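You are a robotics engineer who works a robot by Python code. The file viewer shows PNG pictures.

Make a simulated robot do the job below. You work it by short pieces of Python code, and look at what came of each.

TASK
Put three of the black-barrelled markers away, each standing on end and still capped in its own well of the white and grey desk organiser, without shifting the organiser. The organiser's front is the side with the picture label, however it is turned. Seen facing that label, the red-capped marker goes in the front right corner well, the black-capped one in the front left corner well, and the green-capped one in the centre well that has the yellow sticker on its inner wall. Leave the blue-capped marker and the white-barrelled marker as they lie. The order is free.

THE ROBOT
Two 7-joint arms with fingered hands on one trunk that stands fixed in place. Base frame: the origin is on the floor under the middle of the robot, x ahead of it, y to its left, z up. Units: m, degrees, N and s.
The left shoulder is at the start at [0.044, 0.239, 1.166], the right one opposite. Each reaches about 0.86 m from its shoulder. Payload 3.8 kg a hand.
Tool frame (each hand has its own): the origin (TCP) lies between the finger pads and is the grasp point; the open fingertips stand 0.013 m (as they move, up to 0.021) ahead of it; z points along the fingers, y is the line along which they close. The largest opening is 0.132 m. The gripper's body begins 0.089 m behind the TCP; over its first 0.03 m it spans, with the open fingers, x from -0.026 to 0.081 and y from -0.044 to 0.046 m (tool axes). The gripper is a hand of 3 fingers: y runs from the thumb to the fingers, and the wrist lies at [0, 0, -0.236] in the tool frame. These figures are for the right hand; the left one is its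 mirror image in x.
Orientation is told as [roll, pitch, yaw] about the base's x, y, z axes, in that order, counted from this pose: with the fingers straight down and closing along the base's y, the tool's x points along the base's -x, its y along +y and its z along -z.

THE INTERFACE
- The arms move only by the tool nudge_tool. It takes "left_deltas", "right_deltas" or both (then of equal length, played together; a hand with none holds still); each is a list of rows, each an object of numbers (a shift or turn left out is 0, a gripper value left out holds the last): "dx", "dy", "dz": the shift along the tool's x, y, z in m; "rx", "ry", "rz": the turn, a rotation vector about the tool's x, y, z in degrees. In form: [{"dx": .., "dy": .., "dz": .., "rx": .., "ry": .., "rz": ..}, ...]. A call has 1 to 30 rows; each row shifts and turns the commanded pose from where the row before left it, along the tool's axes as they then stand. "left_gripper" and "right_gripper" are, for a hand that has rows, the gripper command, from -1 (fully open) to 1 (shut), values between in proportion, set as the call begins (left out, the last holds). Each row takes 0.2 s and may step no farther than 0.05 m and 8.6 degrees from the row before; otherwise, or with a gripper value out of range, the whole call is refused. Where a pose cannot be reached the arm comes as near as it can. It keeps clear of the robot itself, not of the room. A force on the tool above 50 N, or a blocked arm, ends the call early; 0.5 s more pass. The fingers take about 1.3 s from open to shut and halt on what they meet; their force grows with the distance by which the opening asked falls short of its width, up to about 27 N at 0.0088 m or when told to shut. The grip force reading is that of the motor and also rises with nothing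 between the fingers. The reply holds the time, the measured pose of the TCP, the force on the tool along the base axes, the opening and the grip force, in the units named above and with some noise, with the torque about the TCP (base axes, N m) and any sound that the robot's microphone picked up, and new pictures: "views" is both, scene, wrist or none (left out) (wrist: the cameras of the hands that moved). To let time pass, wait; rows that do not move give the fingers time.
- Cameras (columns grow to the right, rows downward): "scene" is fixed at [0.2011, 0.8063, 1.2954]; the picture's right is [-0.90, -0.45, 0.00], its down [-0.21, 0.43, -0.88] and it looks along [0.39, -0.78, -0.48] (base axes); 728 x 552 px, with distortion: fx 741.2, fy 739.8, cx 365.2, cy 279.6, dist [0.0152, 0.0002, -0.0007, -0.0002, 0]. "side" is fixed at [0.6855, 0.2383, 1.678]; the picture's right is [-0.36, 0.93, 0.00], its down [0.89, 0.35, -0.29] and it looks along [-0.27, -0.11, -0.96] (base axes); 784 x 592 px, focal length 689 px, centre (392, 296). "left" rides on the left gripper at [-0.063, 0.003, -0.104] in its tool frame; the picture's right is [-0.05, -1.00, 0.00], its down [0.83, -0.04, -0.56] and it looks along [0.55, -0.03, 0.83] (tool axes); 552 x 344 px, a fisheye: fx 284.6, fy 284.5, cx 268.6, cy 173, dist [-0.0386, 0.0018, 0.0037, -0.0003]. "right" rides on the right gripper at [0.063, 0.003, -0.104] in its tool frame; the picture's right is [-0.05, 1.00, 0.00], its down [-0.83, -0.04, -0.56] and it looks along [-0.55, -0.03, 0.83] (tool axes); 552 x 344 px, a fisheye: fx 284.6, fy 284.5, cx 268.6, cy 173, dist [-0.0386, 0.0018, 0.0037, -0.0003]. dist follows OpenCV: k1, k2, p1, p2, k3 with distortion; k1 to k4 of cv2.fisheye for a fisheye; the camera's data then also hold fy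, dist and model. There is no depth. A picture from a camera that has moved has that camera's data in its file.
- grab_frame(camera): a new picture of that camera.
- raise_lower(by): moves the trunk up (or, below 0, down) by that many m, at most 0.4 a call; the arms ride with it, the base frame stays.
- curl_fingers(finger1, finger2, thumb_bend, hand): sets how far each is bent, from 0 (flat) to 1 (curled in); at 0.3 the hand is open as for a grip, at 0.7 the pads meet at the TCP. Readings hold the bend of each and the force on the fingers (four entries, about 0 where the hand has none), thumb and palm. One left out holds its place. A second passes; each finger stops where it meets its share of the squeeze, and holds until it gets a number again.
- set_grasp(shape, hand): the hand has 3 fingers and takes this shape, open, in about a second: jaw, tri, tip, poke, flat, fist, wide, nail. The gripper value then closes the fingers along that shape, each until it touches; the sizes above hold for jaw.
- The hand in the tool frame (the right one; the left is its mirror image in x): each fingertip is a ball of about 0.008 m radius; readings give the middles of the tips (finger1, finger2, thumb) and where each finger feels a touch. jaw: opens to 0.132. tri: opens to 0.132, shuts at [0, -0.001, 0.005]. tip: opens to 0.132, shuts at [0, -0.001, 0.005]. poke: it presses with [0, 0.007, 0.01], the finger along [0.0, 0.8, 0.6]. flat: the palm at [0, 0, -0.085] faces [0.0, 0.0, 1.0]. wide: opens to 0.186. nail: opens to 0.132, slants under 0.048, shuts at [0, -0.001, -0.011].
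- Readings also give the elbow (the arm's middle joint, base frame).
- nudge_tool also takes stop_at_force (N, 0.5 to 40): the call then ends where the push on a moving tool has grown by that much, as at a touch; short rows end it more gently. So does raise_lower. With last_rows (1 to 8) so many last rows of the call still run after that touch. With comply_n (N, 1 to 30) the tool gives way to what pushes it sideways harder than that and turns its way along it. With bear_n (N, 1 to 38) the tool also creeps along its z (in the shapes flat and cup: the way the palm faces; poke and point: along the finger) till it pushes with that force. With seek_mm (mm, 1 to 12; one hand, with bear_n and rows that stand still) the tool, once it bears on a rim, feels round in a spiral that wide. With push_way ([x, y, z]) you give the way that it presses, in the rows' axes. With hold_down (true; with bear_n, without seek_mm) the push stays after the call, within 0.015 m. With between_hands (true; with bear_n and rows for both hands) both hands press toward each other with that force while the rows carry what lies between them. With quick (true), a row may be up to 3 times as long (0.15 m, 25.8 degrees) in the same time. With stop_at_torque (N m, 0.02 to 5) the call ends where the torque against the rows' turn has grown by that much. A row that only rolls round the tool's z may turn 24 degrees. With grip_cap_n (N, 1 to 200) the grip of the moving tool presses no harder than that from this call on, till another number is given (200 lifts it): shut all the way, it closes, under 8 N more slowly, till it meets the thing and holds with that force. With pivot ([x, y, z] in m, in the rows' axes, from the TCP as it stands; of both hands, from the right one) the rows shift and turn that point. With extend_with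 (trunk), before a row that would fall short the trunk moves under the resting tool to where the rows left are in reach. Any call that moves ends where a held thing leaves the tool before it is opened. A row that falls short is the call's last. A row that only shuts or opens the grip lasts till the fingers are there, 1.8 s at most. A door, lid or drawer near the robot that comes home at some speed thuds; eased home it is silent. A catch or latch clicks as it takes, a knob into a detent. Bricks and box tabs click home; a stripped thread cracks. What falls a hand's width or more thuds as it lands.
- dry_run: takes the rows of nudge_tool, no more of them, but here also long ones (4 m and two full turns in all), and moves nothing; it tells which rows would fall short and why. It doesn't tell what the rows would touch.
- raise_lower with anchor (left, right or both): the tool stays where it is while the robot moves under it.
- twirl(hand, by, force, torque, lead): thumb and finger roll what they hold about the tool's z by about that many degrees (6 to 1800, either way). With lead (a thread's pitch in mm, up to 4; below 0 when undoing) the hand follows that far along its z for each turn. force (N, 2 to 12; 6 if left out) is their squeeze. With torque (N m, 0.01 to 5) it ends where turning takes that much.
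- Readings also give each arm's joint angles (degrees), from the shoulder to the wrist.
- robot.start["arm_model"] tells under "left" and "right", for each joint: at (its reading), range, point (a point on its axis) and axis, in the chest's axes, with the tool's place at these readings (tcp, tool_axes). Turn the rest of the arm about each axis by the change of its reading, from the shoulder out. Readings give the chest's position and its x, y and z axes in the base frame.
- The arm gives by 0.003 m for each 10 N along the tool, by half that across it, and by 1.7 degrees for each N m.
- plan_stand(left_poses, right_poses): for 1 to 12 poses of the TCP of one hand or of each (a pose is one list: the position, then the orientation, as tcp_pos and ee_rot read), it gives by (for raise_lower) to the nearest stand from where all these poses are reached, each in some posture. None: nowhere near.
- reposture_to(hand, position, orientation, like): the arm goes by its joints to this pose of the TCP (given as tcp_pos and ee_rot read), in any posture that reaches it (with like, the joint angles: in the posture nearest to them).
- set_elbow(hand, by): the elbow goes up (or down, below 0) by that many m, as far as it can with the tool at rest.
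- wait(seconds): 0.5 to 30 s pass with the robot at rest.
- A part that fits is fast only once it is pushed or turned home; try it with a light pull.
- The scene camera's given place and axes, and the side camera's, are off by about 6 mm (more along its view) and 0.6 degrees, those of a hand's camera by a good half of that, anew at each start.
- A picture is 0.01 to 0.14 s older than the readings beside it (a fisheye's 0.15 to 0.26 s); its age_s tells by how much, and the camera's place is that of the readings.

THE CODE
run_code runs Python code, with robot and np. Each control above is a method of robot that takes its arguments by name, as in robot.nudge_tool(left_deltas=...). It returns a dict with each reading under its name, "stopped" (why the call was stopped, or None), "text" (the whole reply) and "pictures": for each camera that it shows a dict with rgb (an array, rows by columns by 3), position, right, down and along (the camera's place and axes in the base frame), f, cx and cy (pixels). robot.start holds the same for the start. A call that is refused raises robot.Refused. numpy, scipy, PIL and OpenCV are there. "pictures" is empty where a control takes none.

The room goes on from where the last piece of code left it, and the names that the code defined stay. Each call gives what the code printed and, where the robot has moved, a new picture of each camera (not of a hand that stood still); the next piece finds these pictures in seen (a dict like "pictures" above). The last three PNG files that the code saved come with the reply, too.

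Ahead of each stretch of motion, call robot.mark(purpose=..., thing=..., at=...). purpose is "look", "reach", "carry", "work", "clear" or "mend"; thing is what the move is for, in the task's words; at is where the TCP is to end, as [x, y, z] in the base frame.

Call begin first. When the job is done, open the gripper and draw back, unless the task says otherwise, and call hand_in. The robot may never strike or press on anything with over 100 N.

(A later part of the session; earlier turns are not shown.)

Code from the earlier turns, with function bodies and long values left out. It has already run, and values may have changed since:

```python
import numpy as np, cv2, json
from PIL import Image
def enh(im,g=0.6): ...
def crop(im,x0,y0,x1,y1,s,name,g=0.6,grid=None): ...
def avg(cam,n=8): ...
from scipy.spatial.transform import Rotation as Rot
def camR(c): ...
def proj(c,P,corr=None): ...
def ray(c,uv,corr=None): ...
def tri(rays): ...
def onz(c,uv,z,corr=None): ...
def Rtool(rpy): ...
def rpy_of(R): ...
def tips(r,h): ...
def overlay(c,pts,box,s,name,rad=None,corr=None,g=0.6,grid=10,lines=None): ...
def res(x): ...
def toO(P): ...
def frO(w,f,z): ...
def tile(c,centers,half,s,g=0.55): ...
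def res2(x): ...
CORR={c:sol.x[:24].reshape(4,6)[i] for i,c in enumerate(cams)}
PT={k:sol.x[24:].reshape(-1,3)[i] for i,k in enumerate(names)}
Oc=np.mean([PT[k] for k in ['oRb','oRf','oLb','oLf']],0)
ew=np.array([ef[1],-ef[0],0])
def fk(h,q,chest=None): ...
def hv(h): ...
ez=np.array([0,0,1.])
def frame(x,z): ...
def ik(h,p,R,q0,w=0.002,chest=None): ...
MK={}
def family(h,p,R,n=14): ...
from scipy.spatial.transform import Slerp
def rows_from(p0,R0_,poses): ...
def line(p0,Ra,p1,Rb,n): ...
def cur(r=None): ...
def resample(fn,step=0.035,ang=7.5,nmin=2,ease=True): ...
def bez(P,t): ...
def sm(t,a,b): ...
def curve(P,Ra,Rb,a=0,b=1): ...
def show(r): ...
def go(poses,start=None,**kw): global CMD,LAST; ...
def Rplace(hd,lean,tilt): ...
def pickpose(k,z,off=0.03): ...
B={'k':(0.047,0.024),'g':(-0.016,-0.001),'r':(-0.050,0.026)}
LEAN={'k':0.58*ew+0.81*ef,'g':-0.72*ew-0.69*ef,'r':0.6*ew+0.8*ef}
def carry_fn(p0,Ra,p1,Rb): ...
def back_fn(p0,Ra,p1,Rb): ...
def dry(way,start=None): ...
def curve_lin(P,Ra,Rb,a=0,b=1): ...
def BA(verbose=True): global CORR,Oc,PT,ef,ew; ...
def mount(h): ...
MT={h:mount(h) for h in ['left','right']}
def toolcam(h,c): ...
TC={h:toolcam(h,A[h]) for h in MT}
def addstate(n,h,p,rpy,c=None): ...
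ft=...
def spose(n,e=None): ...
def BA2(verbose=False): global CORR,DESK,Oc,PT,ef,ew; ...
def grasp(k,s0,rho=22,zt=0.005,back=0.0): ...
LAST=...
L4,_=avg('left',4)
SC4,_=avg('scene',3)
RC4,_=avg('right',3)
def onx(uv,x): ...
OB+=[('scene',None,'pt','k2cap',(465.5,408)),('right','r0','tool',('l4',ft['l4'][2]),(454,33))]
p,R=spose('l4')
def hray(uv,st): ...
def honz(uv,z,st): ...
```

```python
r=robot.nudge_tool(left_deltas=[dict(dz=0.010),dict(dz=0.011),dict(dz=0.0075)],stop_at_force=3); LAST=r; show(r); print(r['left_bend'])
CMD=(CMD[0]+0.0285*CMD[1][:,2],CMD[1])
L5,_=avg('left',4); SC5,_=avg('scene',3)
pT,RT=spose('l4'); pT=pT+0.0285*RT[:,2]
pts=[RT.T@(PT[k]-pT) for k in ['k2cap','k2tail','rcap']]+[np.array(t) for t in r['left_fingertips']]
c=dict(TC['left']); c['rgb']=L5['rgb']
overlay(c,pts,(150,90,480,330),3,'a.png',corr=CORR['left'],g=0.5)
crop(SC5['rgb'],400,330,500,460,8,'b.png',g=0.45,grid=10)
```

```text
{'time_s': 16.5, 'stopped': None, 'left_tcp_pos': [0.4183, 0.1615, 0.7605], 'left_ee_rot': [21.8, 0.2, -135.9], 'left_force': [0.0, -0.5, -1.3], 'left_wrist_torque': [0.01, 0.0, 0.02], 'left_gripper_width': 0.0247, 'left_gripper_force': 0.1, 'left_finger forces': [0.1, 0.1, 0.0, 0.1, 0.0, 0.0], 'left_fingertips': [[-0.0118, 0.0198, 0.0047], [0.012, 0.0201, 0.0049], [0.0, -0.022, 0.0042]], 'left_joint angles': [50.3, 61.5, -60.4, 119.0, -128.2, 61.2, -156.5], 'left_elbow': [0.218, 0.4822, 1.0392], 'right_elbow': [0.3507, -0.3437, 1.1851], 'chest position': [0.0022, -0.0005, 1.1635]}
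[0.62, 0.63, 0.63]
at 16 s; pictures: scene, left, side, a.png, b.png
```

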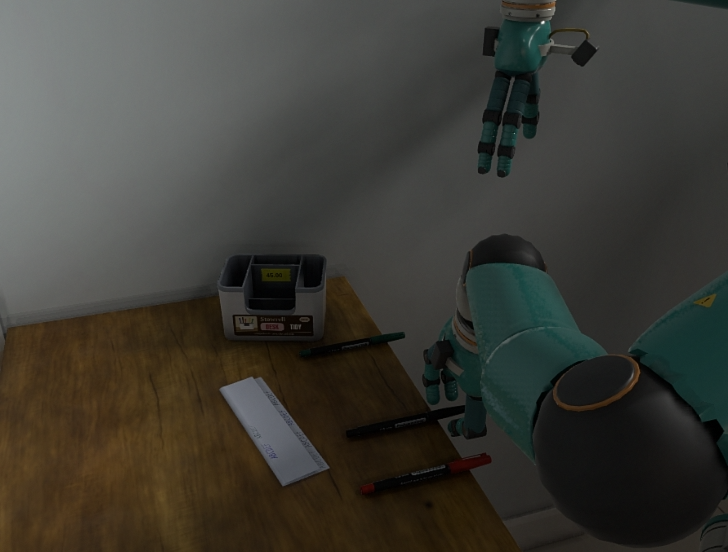

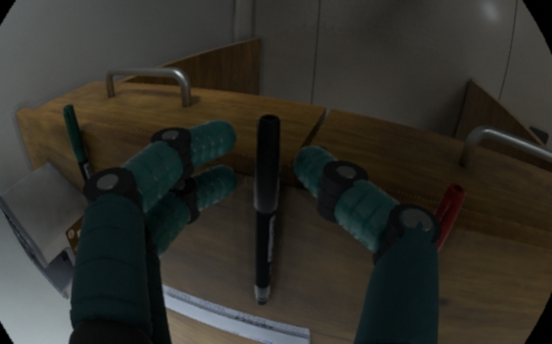

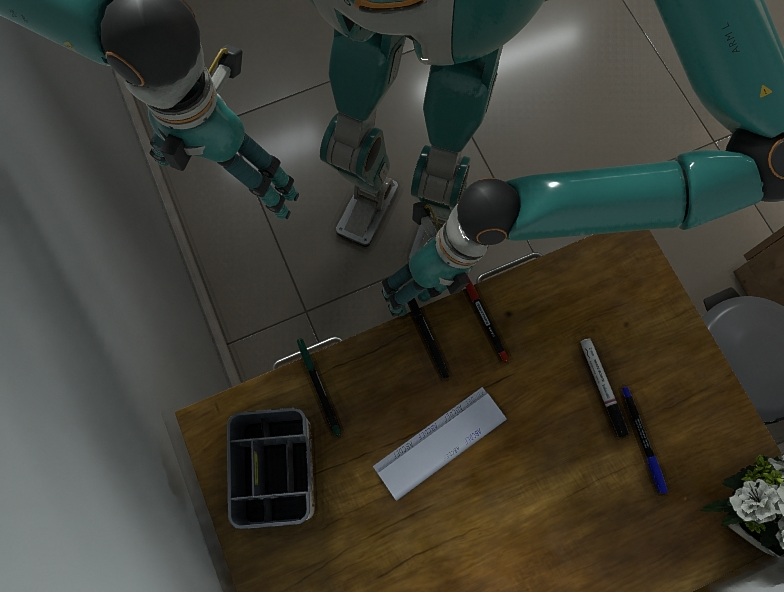

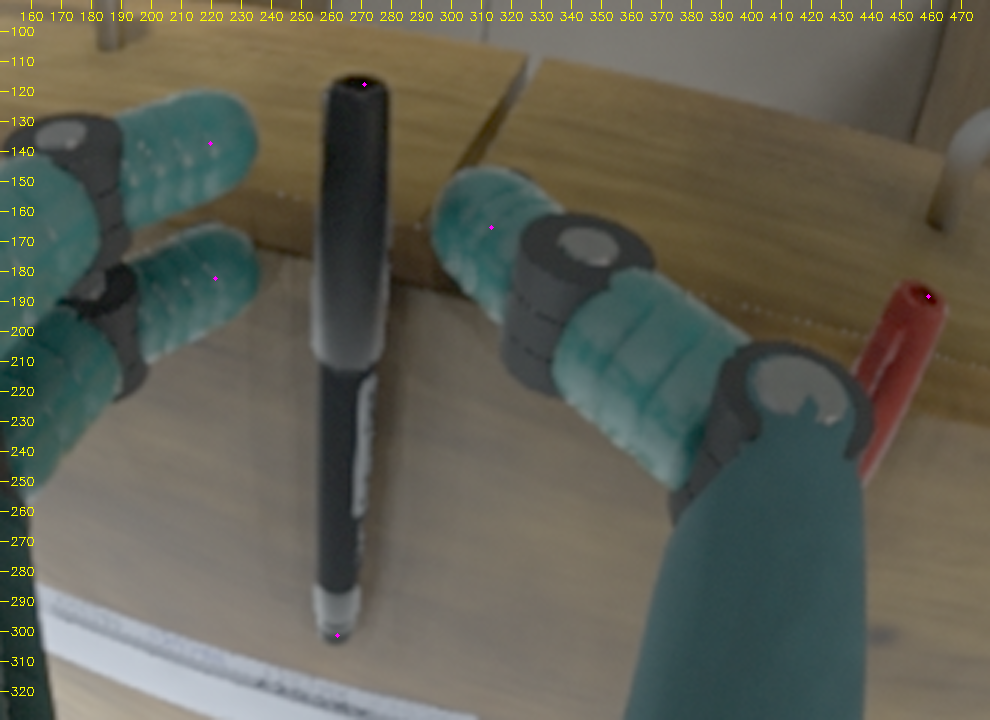

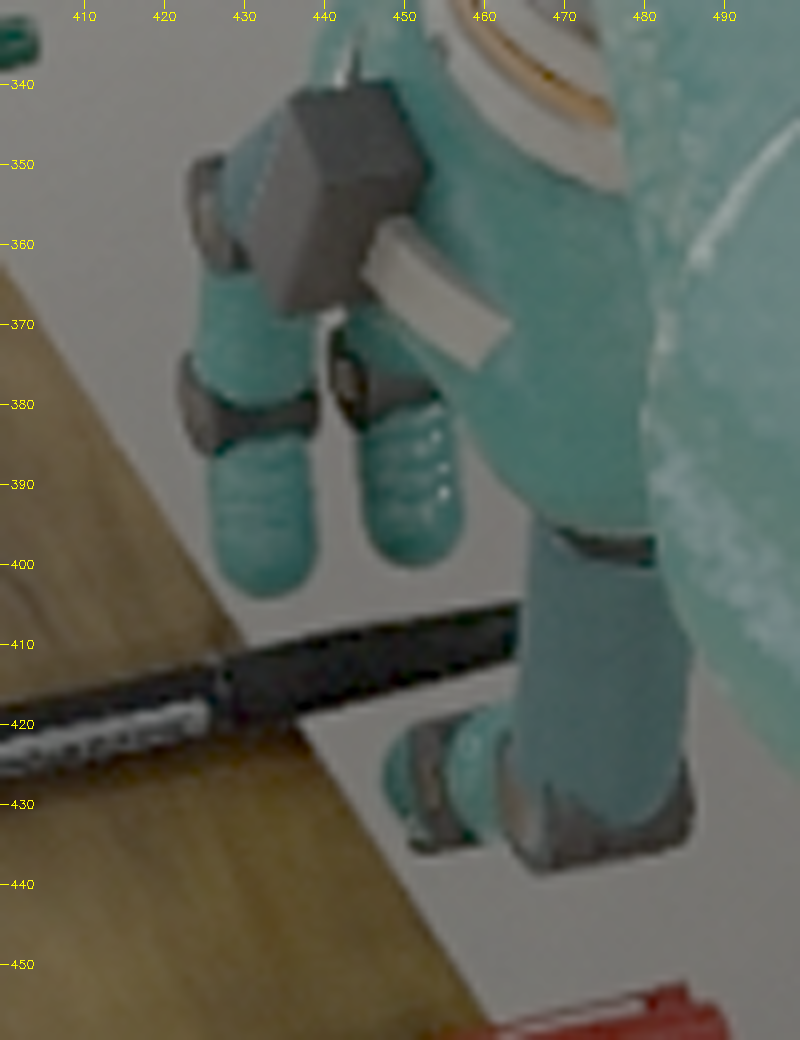

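```python
r=robot.nudge_tool(left_deltas=[dict(dz=0.0)]*3,left_gripper=1.0,grip_cap_n=12); LAST=r; show(r)
L6,_=avg('left',3)
c=dict(TC['left']); c['rgb']=L6['rgb']
overlay(c,pts[:3]+[np.array(t) for t in r['left_fingertips']],(170,90,380,330),4,'a.png',corr=CORR['left'],g=0.5)
print(r['text'].split('right_tcp')[0])
```

```text
{'time_s': 18.1, 'stopped': None, 'left_tcp_pos': [0.4184, 0.1614, 0.7608], 'left_ee_rot': [21.9, 0.3, -135.9], 'left_force': [0.6, -0.3, 0.0], 'left_wrist_torque': [0.01, 0.0, -0.03], 'left_gripper_width': 0.0072, 'left_gripper_force': 12.1, 'left_finger forces': [5.0, 5.2, 0.0, 0.0, 10.4, 0.0], 'left_fingertips': [[-0.0122, 0.0101, 0.0055], [0.0114, 0.0104, 0.0053], [0.0, -0.011, 0.0042]], 'left_joint angles': [50.3, 61.5, -60.4, 119.1, -128.2, 61.2, -156.4], 'left_elbow': [0.218, 0.4822, 1.0392], 'right_elbow': [0.3507, -0.3437, 1.1851], 'chest position': [0.0022, -0.0005, 1.1636]}
time_s: 18.1
left_tcp_pos: [0.4184, 0.1614, 0.7608]
left_ee_rot: [21.9, 0.3, -135.9]
left_force: [0.6, -0.3, 0.0]
left_mean force: [-0.03, 0.01, 0.24]
left_wrist_torque: [0.01, 0.0, -0.03]
left_gripper_width: 0.0072
left_gripper_force: 12.1
left_shape: jaw
left_bend: [0.68, 0.68, 0.68]
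left_finger forces: [5.0, 5.2, 0.0, 0.0, 10.4, 0.0]
left_fingertips: [[-0.0122, 0.0101, 0.0055], [0.0114, 0.0104, 0.0053], [0.0, -0.011, 0.0042]]
left_touch: [[-0.0107, 0.0049, 0.0041], [0.0114, 0.0059, 0.0043], [0.0, -0.0044, 0.0028]]
left_joint angles: [50.3, 61.5, -60.4, 119.1, -128.2, 61.2, -156.4]
left_elbow: [0.218, 0.4822, 1.0392]
at 18 s; pictures: scene, left, side, a.png
```

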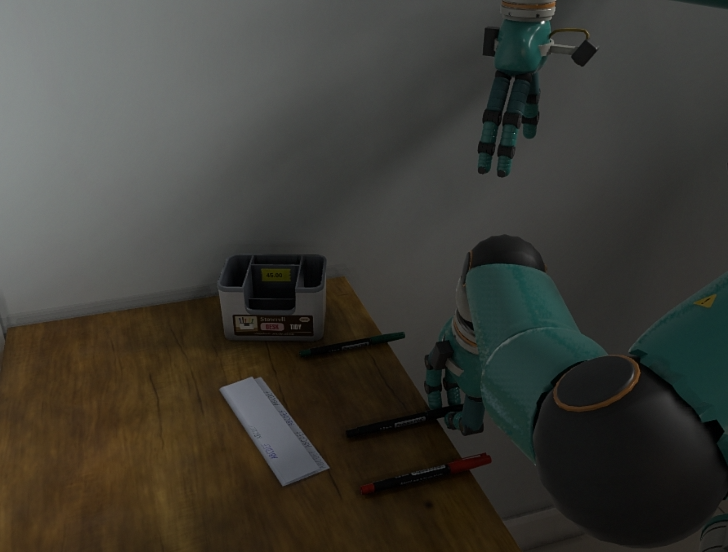

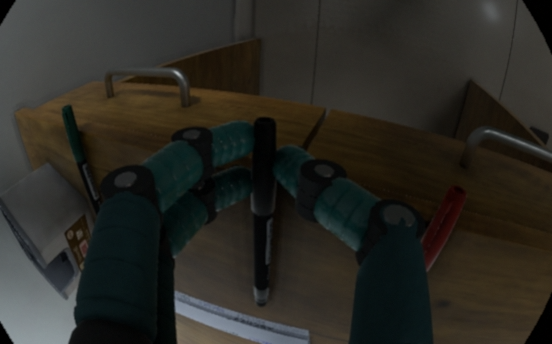

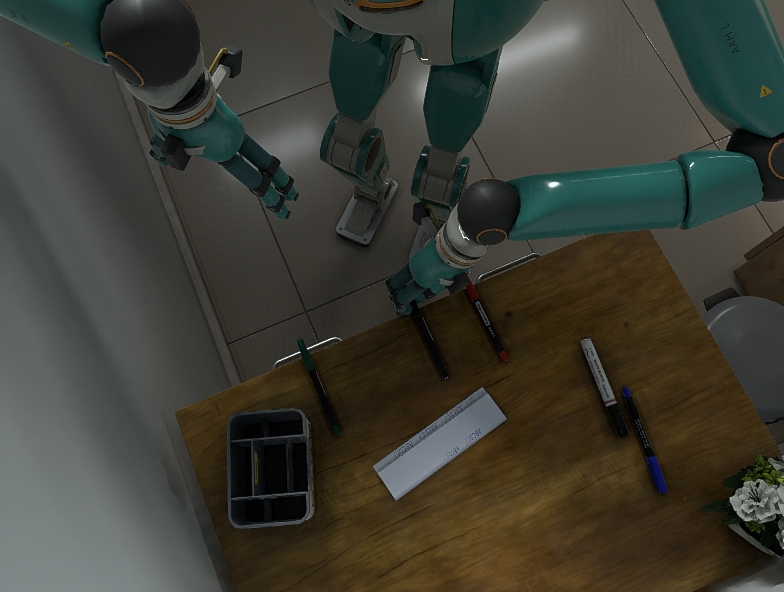

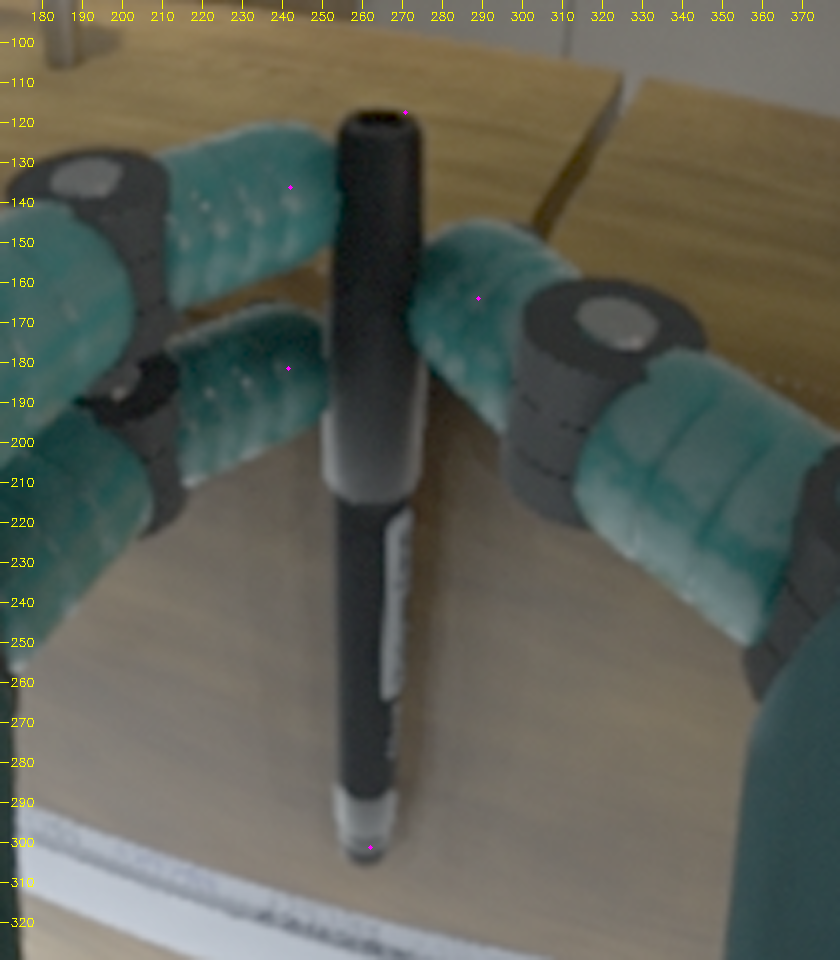

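```python
robot.mark(purpose="carry",thing="black-capped marker",at=[float(x) for x in frO(*B['k'],0.876)])
CMD=(pT,RT)
p0,Ra=CMD
go([(p0+[0,0,z],Ra) for z in (0.005,0.014,0.026,0.036)],CMD)
print(LAST.get('left_touch'))
L7,_=avg('left',3)
a=crop(L6['rgb'],210,100,320,320,4,'a.png',g=0.5,grid=10); b=crop(L7['rgb'],210,100,320,320,4,'a.png',g=0.5,grid=10)
Image.fromarray(np.hstack([a,b])).save('a.png')
```

```text
{'time_s': 19.3, 'stopped': None, 'left_tcp_pos': [0.4195, 0.161, 0.7971], 'left_ee_rot': [21.9, 0.3, -135.9], 'left_force': [-0.3, -0.3, 0.5], 'left_wrist_torque': [-0.04, 0.02, -0.03], 'left_gripper_width': 0.0072, 'left_gripper_force': 11.2, 'left_finger forces': [5.1, 5.3, 0.1, 0.0, 10.4, 0.1], 'left_fingertips': [[-0.0122, 0.0101, 0.0055], [0.0114, 0.0104, 0.0053], [0.0, -0.011, 0.0042]], 'left_joint angles': [53.3, 64.1, -58.3, 122.6, -123.8, 64.2, -155.6], 'left_elbow': [0.2219, 0.4884, 1.056], 'right_elbow': [0.3507, -0.3437, 1.1851], 'chest position': [0.0022, -0.0005, 1.1635]}
[[-0.0109, 0.0048, 0.0041], [0.011, 0.0056, 0.0054], [-0.0004, -0.0048, 0.0028]]
at 19 s; pictures: scene, left, side, a.png
```

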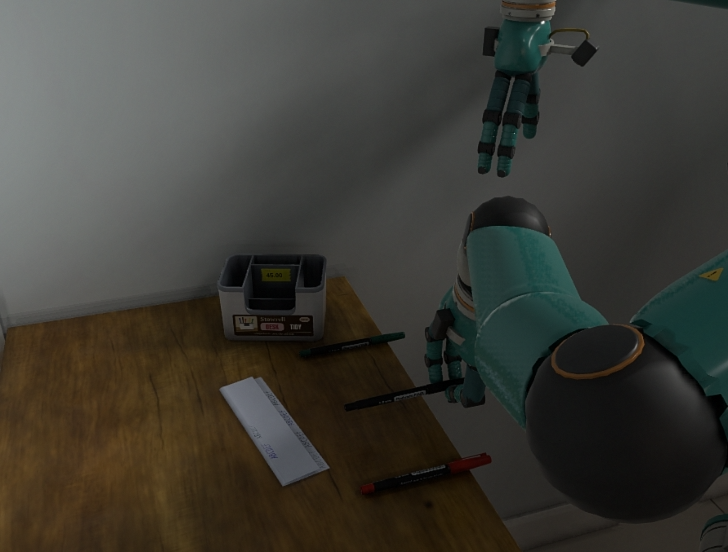

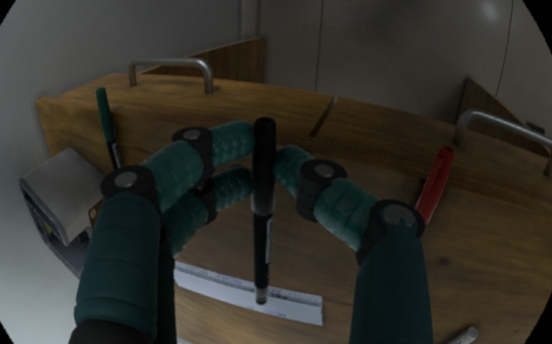

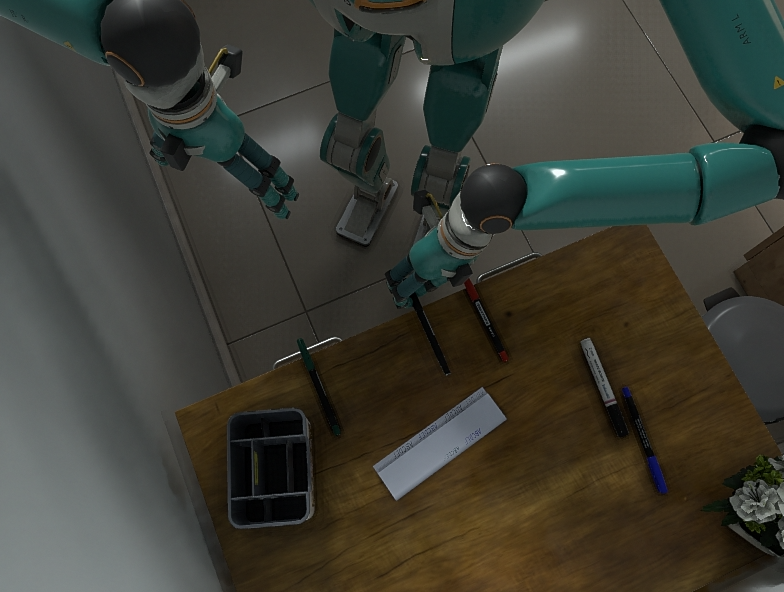

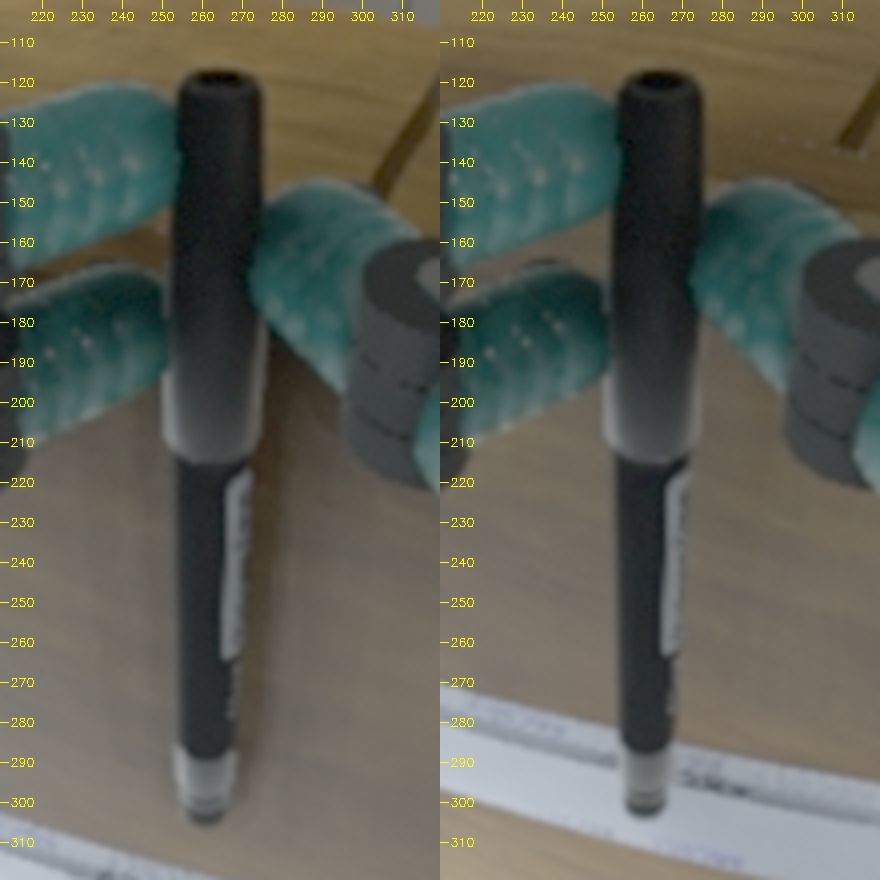

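```python
TAIL=np.array([0.122,-0.001,0.004])
def placepose(w,f,z,hd,lean=None,tilt=0,tail=None):
    tail=TAIL if tail is None else tail
    R=Rplace(hd,ew if lean is None else lean,tilt); return frO(w,f,z)-R@tail,R
def carry_fn(p0,Ra,p1,Rb):
    return curve_lin([p0,p0+[0.02,0.0,0.10],np.array([p1[0]-0.07,p1[1]+0.01,p1[2]+0.02]),p1],Ra,Rb,0.0,0.93)
for hd in [-30,-25,-20,-15,-10,-5]:
    top=placepose(*B['k'],0.85,hd); dn=placepose(*B['k'],0.754,hd,LEAN['k'],7)
    f=carry_fn(*CMD,*top); way=[f(t) for t in np.linspace(0,1,13)[1:]]+line(*top,*dn,3)
    f2=back_fn(*dn,*grasp('g',0.013,back=0.028)); way+=[f2(t) for t in np.linspace(0,1,13)[1:]]+[grasp('g',0.013)]
    print(hd,dry(way,CMD))
top=placepose(*B['k'],0.85,-15); f=carry_fn(*CMD,*top)
for t in np.linspace(0,1,11):
    p,R=f(t); print(p.round(3),'tail',(p+R@TAIL).round(3),toO(p+R@TAIL).round(3),'wrist',(p-0.236*R[:,2]).round(3))
```

```text
-30 row 26, 27, 28 (row 26: joint 3, 5 at its end ; short by 0.004 m and 3.0 degrees
-25 every row is in reach
-20 every row is in reach
-15 every row is in reach
-10 every row is in reach
-5 row 11, 12, 17 (row 11: the arm would meet the robot's body; short by 0.015 m and 7.0 degrees
[0.419 0.161 0.797] tail [0.507 0.246 0.793] [-0.101  0.232  0.793] wrist [0.357 0.223 1.016]
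[0.431 0.16  0.826] tail [0.506 0.254 0.807] [-0.098  0.241  0.807] wrist [0.355 0.253 1.03 ]
[0.452 0.158 0.855] tail [0.514 0.257 0.819] [-0.09   0.239  0.819] wrist [0.359 0.275 1.038]
[0.481 0.155 0.882] tail [0.53  0.253 0.828] [-0.078  0.229  0.828] wrist [0.369 0.289 1.04 ]
[0.516 0.151 0.907] tail [0.552 0.243 0.836] [-0.062  0.211  0.836] wrist [0.382 0.295 1.038]
[0.555 0.147 0.929] tail [0.579 0.228 0.842] [-0.044  0.185  0.842] wrist [0.399 0.292 1.031]
[0.595 0.142 0.948] tail [0.61  0.208 0.846] [-0.025  0.154  0.846] wrist [0.417 0.28  1.021]
[0.634 0.137 0.962] tail [0.642 0.185 0.85 ] [-0.006  0.119  0.85 ] wrist [0.438 0.259 1.008]
[0.671 0.133 0.971] tail [0.675 0.16  0.852] [0.012 0.082 0.852] wrist [0.458 0.232 0.994]
[0.703 0.129 0.975] tail [0.706 0.133 0.853] [0.029 0.044 0.853] wrist [0.478 0.199 0.979]
[0.728 0.125 0.972] tail [0.732 0.123 0.85 ] [0.047 0.024 0.85 ] wrist [0.5   0.186 0.972]
at 19 s; pictures: scene, side
```

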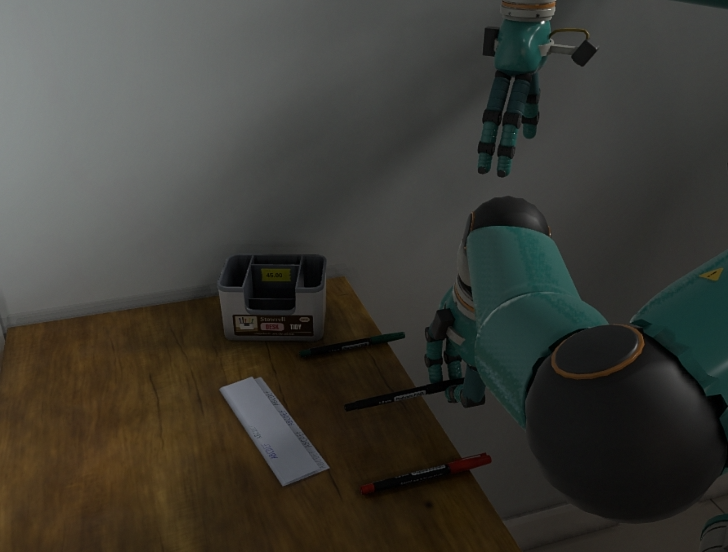

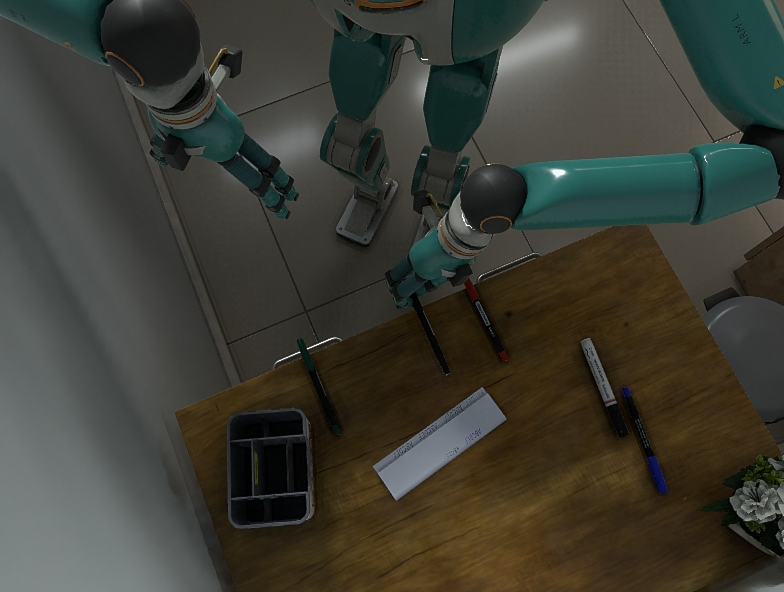

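```python
HD=-17
top=placepose(0.049,0.022,0.854,HD)
path=resample(carry_fn(*CMD,*top),step=0.03,ang=7.5)
d=dry(path,CMD); print(len(path),d)
if d.startswith('every'):
    go(path,CMD); print(CMD[0],rpy_of(CMD[1]),LAST.get('left_touch'))
    L8,_=avg('left',4); SC8,_=avg('scene',3); SD8,_=avg('side',3); RC8,_=avg('right',3)
    crop(L8['rgb'],150,100,400,344,4,'a.png',g=0.5,grid=10)
    crop(SC8['rgb'],180,110,350,350,4,'b.png',g=0.5,grid=10)
    crop(RC8['rgb'],320,190,470,344,6,'c.png',g=0.5,grid=10)
```

```text
19 every row is in reach
{'time_s': 23.5, 'stopped': None, 'left_tcp_pos': [0.7302, 0.1257, 0.9766], 'left_ee_rot': [-92.3, -89.8, 75.2], 'left_force': [0.8, 0.0, -0.1], 'left_wrist_torque': [0.06, -0.02, -0.03], 'left_gripper_width': 0.0069, 'left_gripper_force': 12.1, 'left_finger forces': [4.9, 5.8, 0.1, 0.0, 10.8, 0.1], 'left_fingertips': [[-0.0122, 0.0101, 0.0055], [0.0114, 0.0104, 0.0053], [0.0001, -0.0125, 0.0042]], 'left_joint angles': [43.8, 6.3, 1.7, 82.5, -155.5, 22.3, -106.0], 'left_elbow': [0.22, 0.2432, 0.8936], 'right_elbow': [0.3498, -0.3433, 1.1879], 'chest position': [0.0019, -0.0006, 1.1638]}
solution.py:74: UserWarning: Gimbal lock detected. Setting third angle to zero since it is not possible to uniquely determine all angles.
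[0.73091411 0.12445896 0.976     ] [-17. -90.   0.] [[-0.0114, 0.0063, 0.0043], [0.011, 0.0055, 0.0048], [-0.0002, -0.0045, 0.0034]]
at 23 s; pictures: scene, left, side, a.png, b.png, c.png
```

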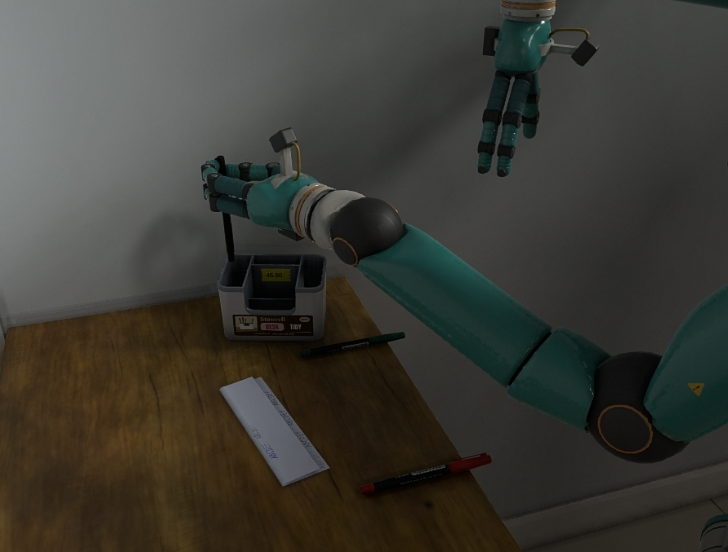

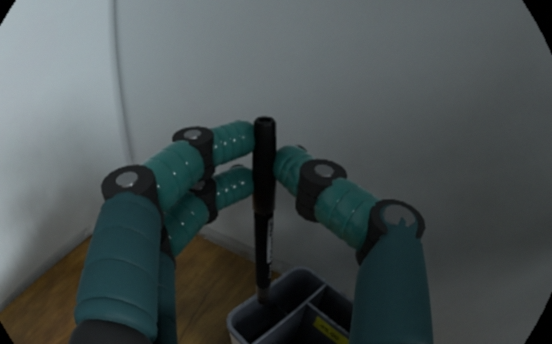

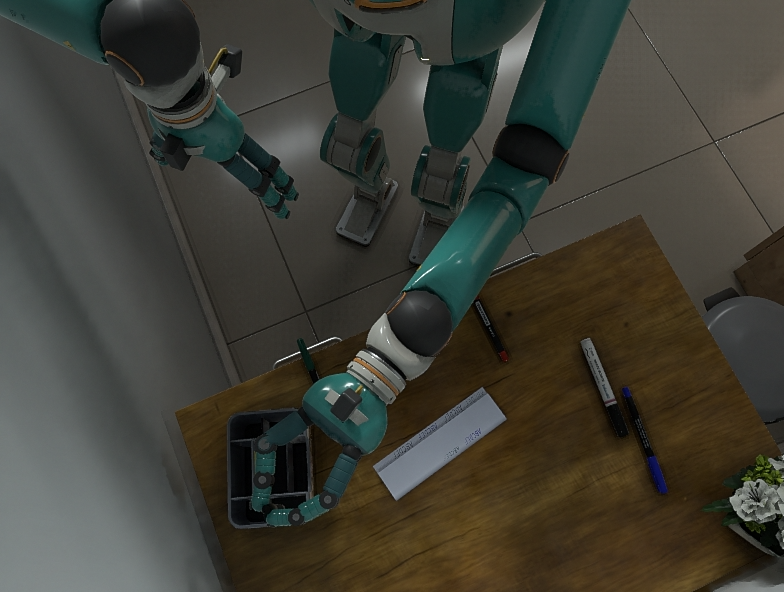

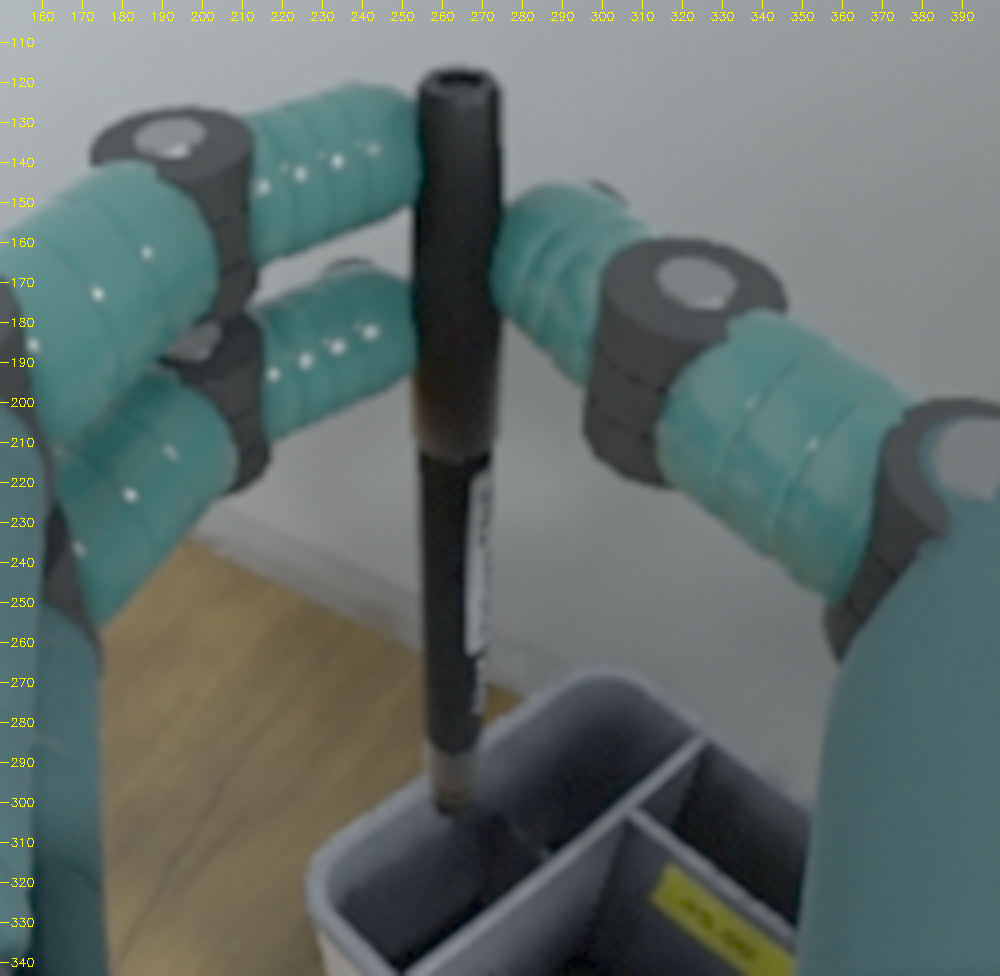

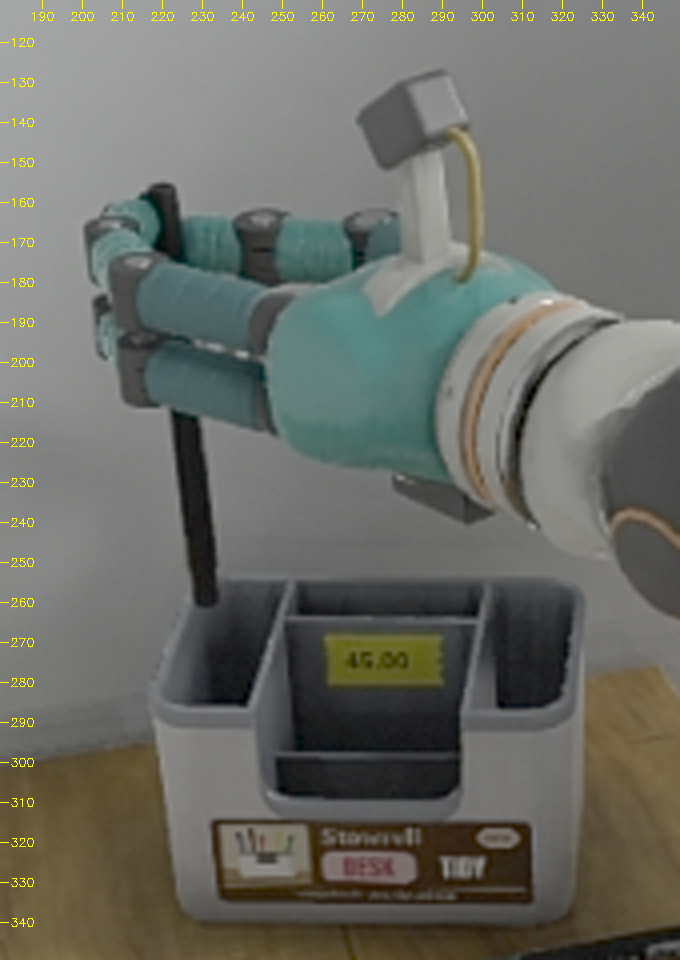

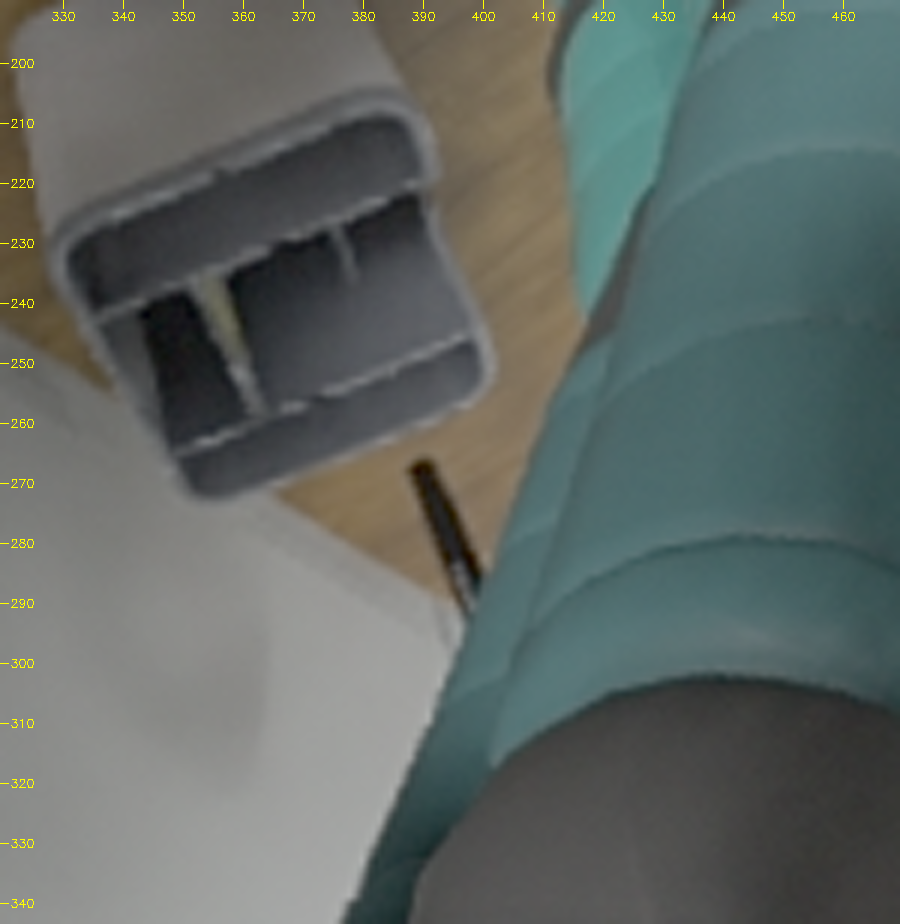

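```python
import warnings; warnings.filterwarnings('ignore')
addstate('l8','left',LAST['left_tcp_pos'],LAST['left_ee_rot'],L8)
PT['h1']=frO(0.049,0.022,0.854); PT['h1c']=frO(0.049,0.022,0.997)
for k,uv in dict(oLb=(324.8,284.2),oLm=(306.8,301.5),h1=(262.3,300.7),h1c=(264.3,118.7)).items(): OB.append(('left','l8','pt',k,uv))
OB+=[('scene',None,'pt','h1',(230.7,259.8)),('right','r0','pt','h1',(389.6,266.7)),('scene',None,'pt','h1c',(219.8,156))]
BA2()
p,R=spose('l8'); print('true-cmd',(p-CMD[0]).round(4))
print('tail',toO(PT['h1']).round(4),'cap',toO(PT['h1c']).round(4),'tool',(R.T@(PT['h1']-p)).round(4),(R.T@(PT['h1c']-p)).round(4))
def rim(z=None):
    z=z or Oc[2]; L=[]
    def arc(w,f,a0): return [frO(w+0.012*np.cos(a),f+0.012*np.sin(a),z) for a in np.radians(np.linspace(a0,a0+90,5))]
    o=arc(0.053,0.032,0)+arc(-0.053,0.032,90)+arc(-0.053,-0.033,180)+arc(0.053,-0.033,270); L.append(o+o[:1])
    L+=[[frO(s*0.034,-0.045,z),frO(s*0.034,0.044,z)] for s in(1,-1)]+[[frO(-0.034,-0.0187,z),frO(0.034,-0.0187,z)]]
    return L
def handcam(im,st):
    p,R=st; c=dict(TC['left']); c['rgb']=im; c['position']=p+R@MT['left'][0]; c['right'],c['down'],c['along']=MT['left'][1]@R.T; return c
hc=handcam(L8['rgb'],(p,R))
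overlay(hc,[PT['h1'],frO(*toO(PT['h1'])[:2],Oc[2])],(210,250,360,344),7,'a.png',corr=CORR['left'],g=0.45,lines=rim()+[[frO(0.035,-0.011,0.803),frO(0.064,-0.011,0.803)]])
```

```text
l0 true-read [ 0.3  0.6 -1. ] [0.07 0.27 0.01] cam-read [ 1.6  1.2 -1.8]
r0 true-read [-0.5 -0.5 -0.7] [-0.03 -0.07  0.1 ] cam-read [-0.7  0.1 -1.3]
l1 true-read [-0.2  0.6  0.3] [-0.   -0.   -0.03] cam-read [ 0.2 -0.3 -0.7]
l3 true-read [ 0.2 -0.3 -0.7] [-0.08  0.11 -0.04] cam-read [ 2.4 -0.   1. ]
l4 true-read [1.  0.6 0.4] [-0.   -0.04  0.  ] cam-read [ 0.9 -0.3  0.1]
l8 true-read [ 1.1 -0.2  0.5] [-0.05 -0.05 -0.  ] cam-read [1.2 0.4 0.8]
side [ 0.3 -3.5 -8.5] [0.17 0.11 0.17]
scene [-0.3 -3.3  8.7] [0.08 0.14 0.22]
right [-0.5  2.3  2.2] [ 0.32 -0.06 -0.11]
left [ 1.6 -3.3 -1.4] [-0.02  0.08 -0.28]
Oc [0.6995 0.0817 0.8329] desk 0.7506
k [0.4031 0.1458 0.7561] [0.5046 0.2452 0.7554] 0.1421 44.4
r [0.3521 0.2128 0.7561] [0.453  0.314  0.7552] 0.1428 45.1
g [0.5282 0.0371 0.756 ] [0.6305 0.1374 0.7552] 0.1432 44.4
true-cmd [0.0004 0.001  0.0011]
tail [0.0502 0.0181 0.8561] cap [0.0507 0.024  0.9988] tool [ 0.1211 -0.0031  0.0066] [-0.0217  0.0009  0.0031]
at 23 s; pictures: a.png
```

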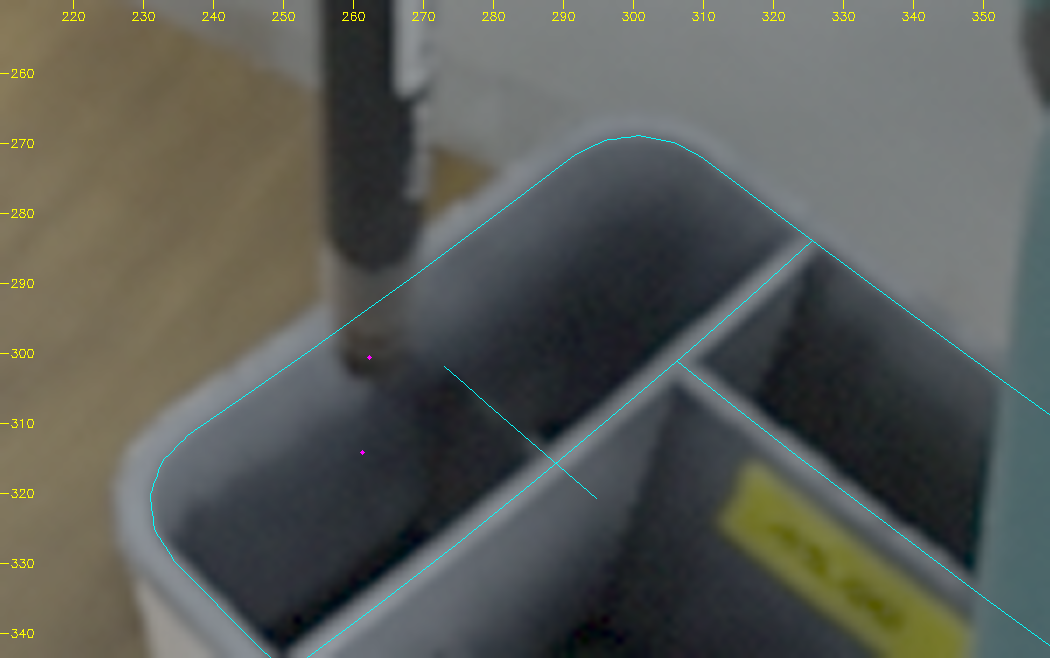

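```python
def markerpose(tail_t,cap_t,tailw,lean,tilt,hd):
    # tool pose that puts the held marker's tail at tailw, its axis tilted toward lean
    a=(tail_t-cap_t)/np.linalg.norm(tail_t-cap_t); Rm=frame(a,[0,0,1])
    R=Rplace(hd,lean,tilt)@Rm.T; return tailw-R@tail_t,R
st=spose('l8'); tt=st[1].T@(PT['h1']-st[0]); ct=st[1].T@(PT['h1c']-st[0])
low=markerpose(tt,ct,frO(*B['k'],0.760),LEAN['k'],8.5,HD)
sl=Slerp([0,1],Rot.from_matrix([st[1],low[1]])); t0=PT['h1']; t1=frO(*B['k'],0.760)
def ins(t):
    R=sl(t).as_matrix(); return t0+(t1-t0)*t-R@tt,R
for t in np.linspace(0.25,1,4):
    p,R=ins(t); a=p+R@tt; b=p+R@ct; print('tail',toO(a).round(4),'at rim',toO(a+(b-a)*(Oc[2]-a[2])/(b[2]-a[2])).round(4))
path=resample(ins,step=0.016,ang=3)
down=[(low[0]-ez*0.0012*i,low[1]) for i in range(1,9)]
d=dry(path+down,st); print(len(path),d)
if d.startswith('every'):
    r=go(path,st)
    if not r['stopped']:
        r=go(down,low,stop_at_force=1.8)
        p,R=cur(); print('tail by reading',toO(p+R@tt).round(4),r.get('left_touch'))
```

```text
tail [0.0494 0.0196 0.8321] at rim [0.0494 0.0196 0.8329]
tail [0.0486 0.0211 0.808 ] at rim [0.0497 0.0231 0.8329]
tail [0.0478 0.0225 0.784 ] at rim [0.051  0.0275 0.8329]
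tail [0.047 0.024 0.76 ] at rim [0.0533 0.0329 0.8329]
8 every row is in reach
{'time_s': 25.5, 'stopped': None, 'left_tcp_pos': [0.7322, 0.1434, 0.8784], 'left_ee_rot': [-86.0, -83.4, 69.3], 'left_force': [-0.4, -1.2, 0.4], 'left_wrist_torque': [-0.03, 0.02, 0.02], 'left_gripper_width': 0.0069, 'left_gripper_force': 11.9, 'left_finger forces': [4.8, 5.9, 0.0, 0.1, 10.8, 0.0], 'left_fingertips': [[-0.0122, 0.0101, 0.0055], [0.0114, 0.0104, 0.0053], [0.0001, -0.0125, 0.0042]], 'left_joint angles': [41.5, 13.0, -8.7, 68.1, -138.5, 3.8, -108.0], 'left_elbow': [0.2162, 0.2811, 0.8937], 'right_elbow': [0.3498, -0.3433, 1.1879], 'chest position': [0.002, -0.0005, 1.1638]}
{'time_s': 27.4, 'stopped': "stopped in row 7 (left hand): the force on the tool changed by as much as was asked; the commanded pose now lies on the row's line, as far along as the tool got", 'left_tcp_pos': [0.7308, 0.1422, 0.8725], 'left_ee_rot': [-85.7, -83.4, 69.1], 'left_force': [0.3, 0.7, 1.1], 'left_wrist_torque': [-0.03, 0.01, 0.01], 'left_gripper_width': 0.0068, 'left_gripper_force': 11.9, 'left_finger forces': [5.0, 5.8, 0.1, 0.0, 10.8, 0.1], 'left_fingertips': [[-0.0122, 0.0101, 0.0055], [0.0114, 0.0104, 0.0053], [0.0001, -0.0125, 0.0042]], 'left_joint angles': [41.4, 13.3, -9.6, 67.3, -138.1, 2.7, -107.9], 'left_elbow': [0.2145, 0.282, 0.8927], 'right_elbow': [0.3514, -0.3414, 1.1865], 'chest position': [0.0019, -0.0005, 1.1637]}
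tail by reading [0.0473 0.0244 0.7525] [[-0.0122, 0.0054, 0.0044], [0.0106, 0.005, 0.0054], [-0.0004, -0.0051, 0.0044]]
at 27 s; pictures: scene, left, side
```

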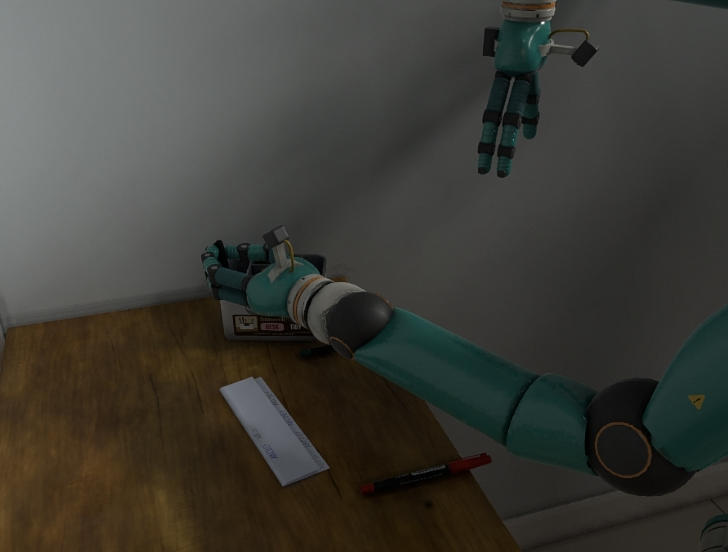

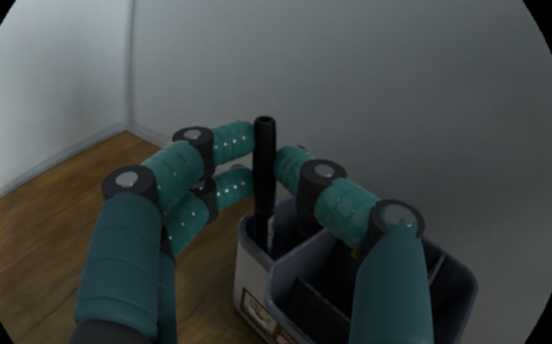

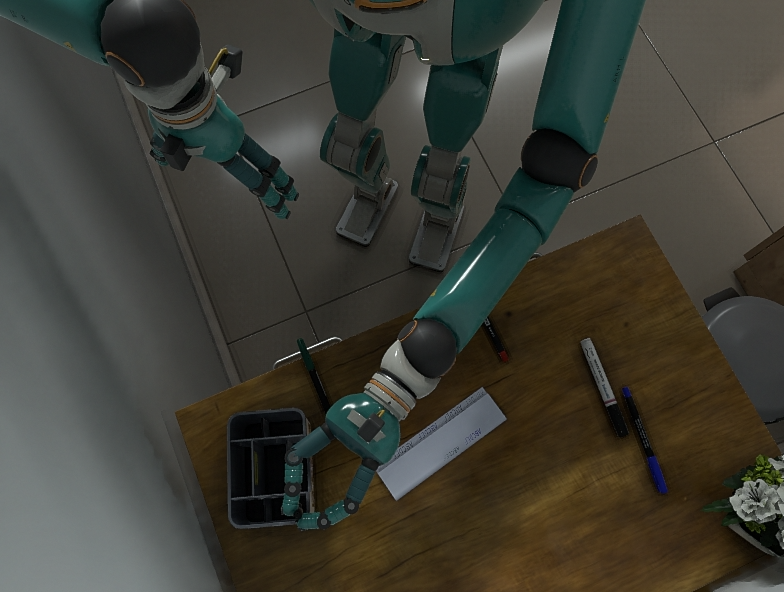

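```python
p0=low[0]-ez*0.0073; R0c=low[1]; CMD=(p0,R0c)
back=[(p0,R0c)]*3+[(p0-R0c[:,2]*d+ez*d*0.25,R0c) for d in (0.008,0.024,0.042)]
robot.mark(purpose="clear",thing="black-capped marker",at=[float(x) for x in back[-1][0]])
d=dry(back,CMD); print(d)
if d.startswith('every'):
    go(back,CMD,left_gripper=0.42)
    L9,_=avg('left',3); SD9,_=avg('side',3); SC9,_=avg('scene',3)
    crop(L9['rgb'],170,70,470,344,3,'a.png',g=0.5,grid=10)
    a=crop(SD9['rgb'],215,395,345,545,5,'b.png',g=0.5,grid=10); b=crop(SC9['rgb'],190,215,320,365,5,'b.png',g=0.5,grid=10)
    Image.fromarray(np.hstack([a,b])).save('b.png')
```

```text
every row is in reach
{'time_s': 30.1, 'stopped': None, 'left_tcp_pos': [0.69, 0.1559, 0.8843], 'left_ee_rot': [-85.2, -83.4, 68.6], 'left_force': [0.3, 0.0, -0.1], 'left_wrist_torque': [-0.02, -0.01, -0.01], 'left_gripper_width': 0.0377, 'left_gripper_force': 0.1, 'left_finger forces': [0.1, 0.1, 0.1, 0.0, 0.1, 0.0], 'left_fingertips': [[-0.0125, 0.0276, 0.0051], [0.0122, 0.0272, 0.0053], [-0.0003, -0.028, 0.0041]], 'left_joint angles': [33.3, 10.6, -4.0, 80.9, -142.0, 10.5, -109.2], 'left_elbow': [0.1711, 0.279, 0.8702], 'right_elbow': [0.3524, -0.3414, 1.1895], 'chest position': [0.0021, -0.0005, 1.1638]}
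at 30 s; pictures: scene, left, side, a.png, b.png
```

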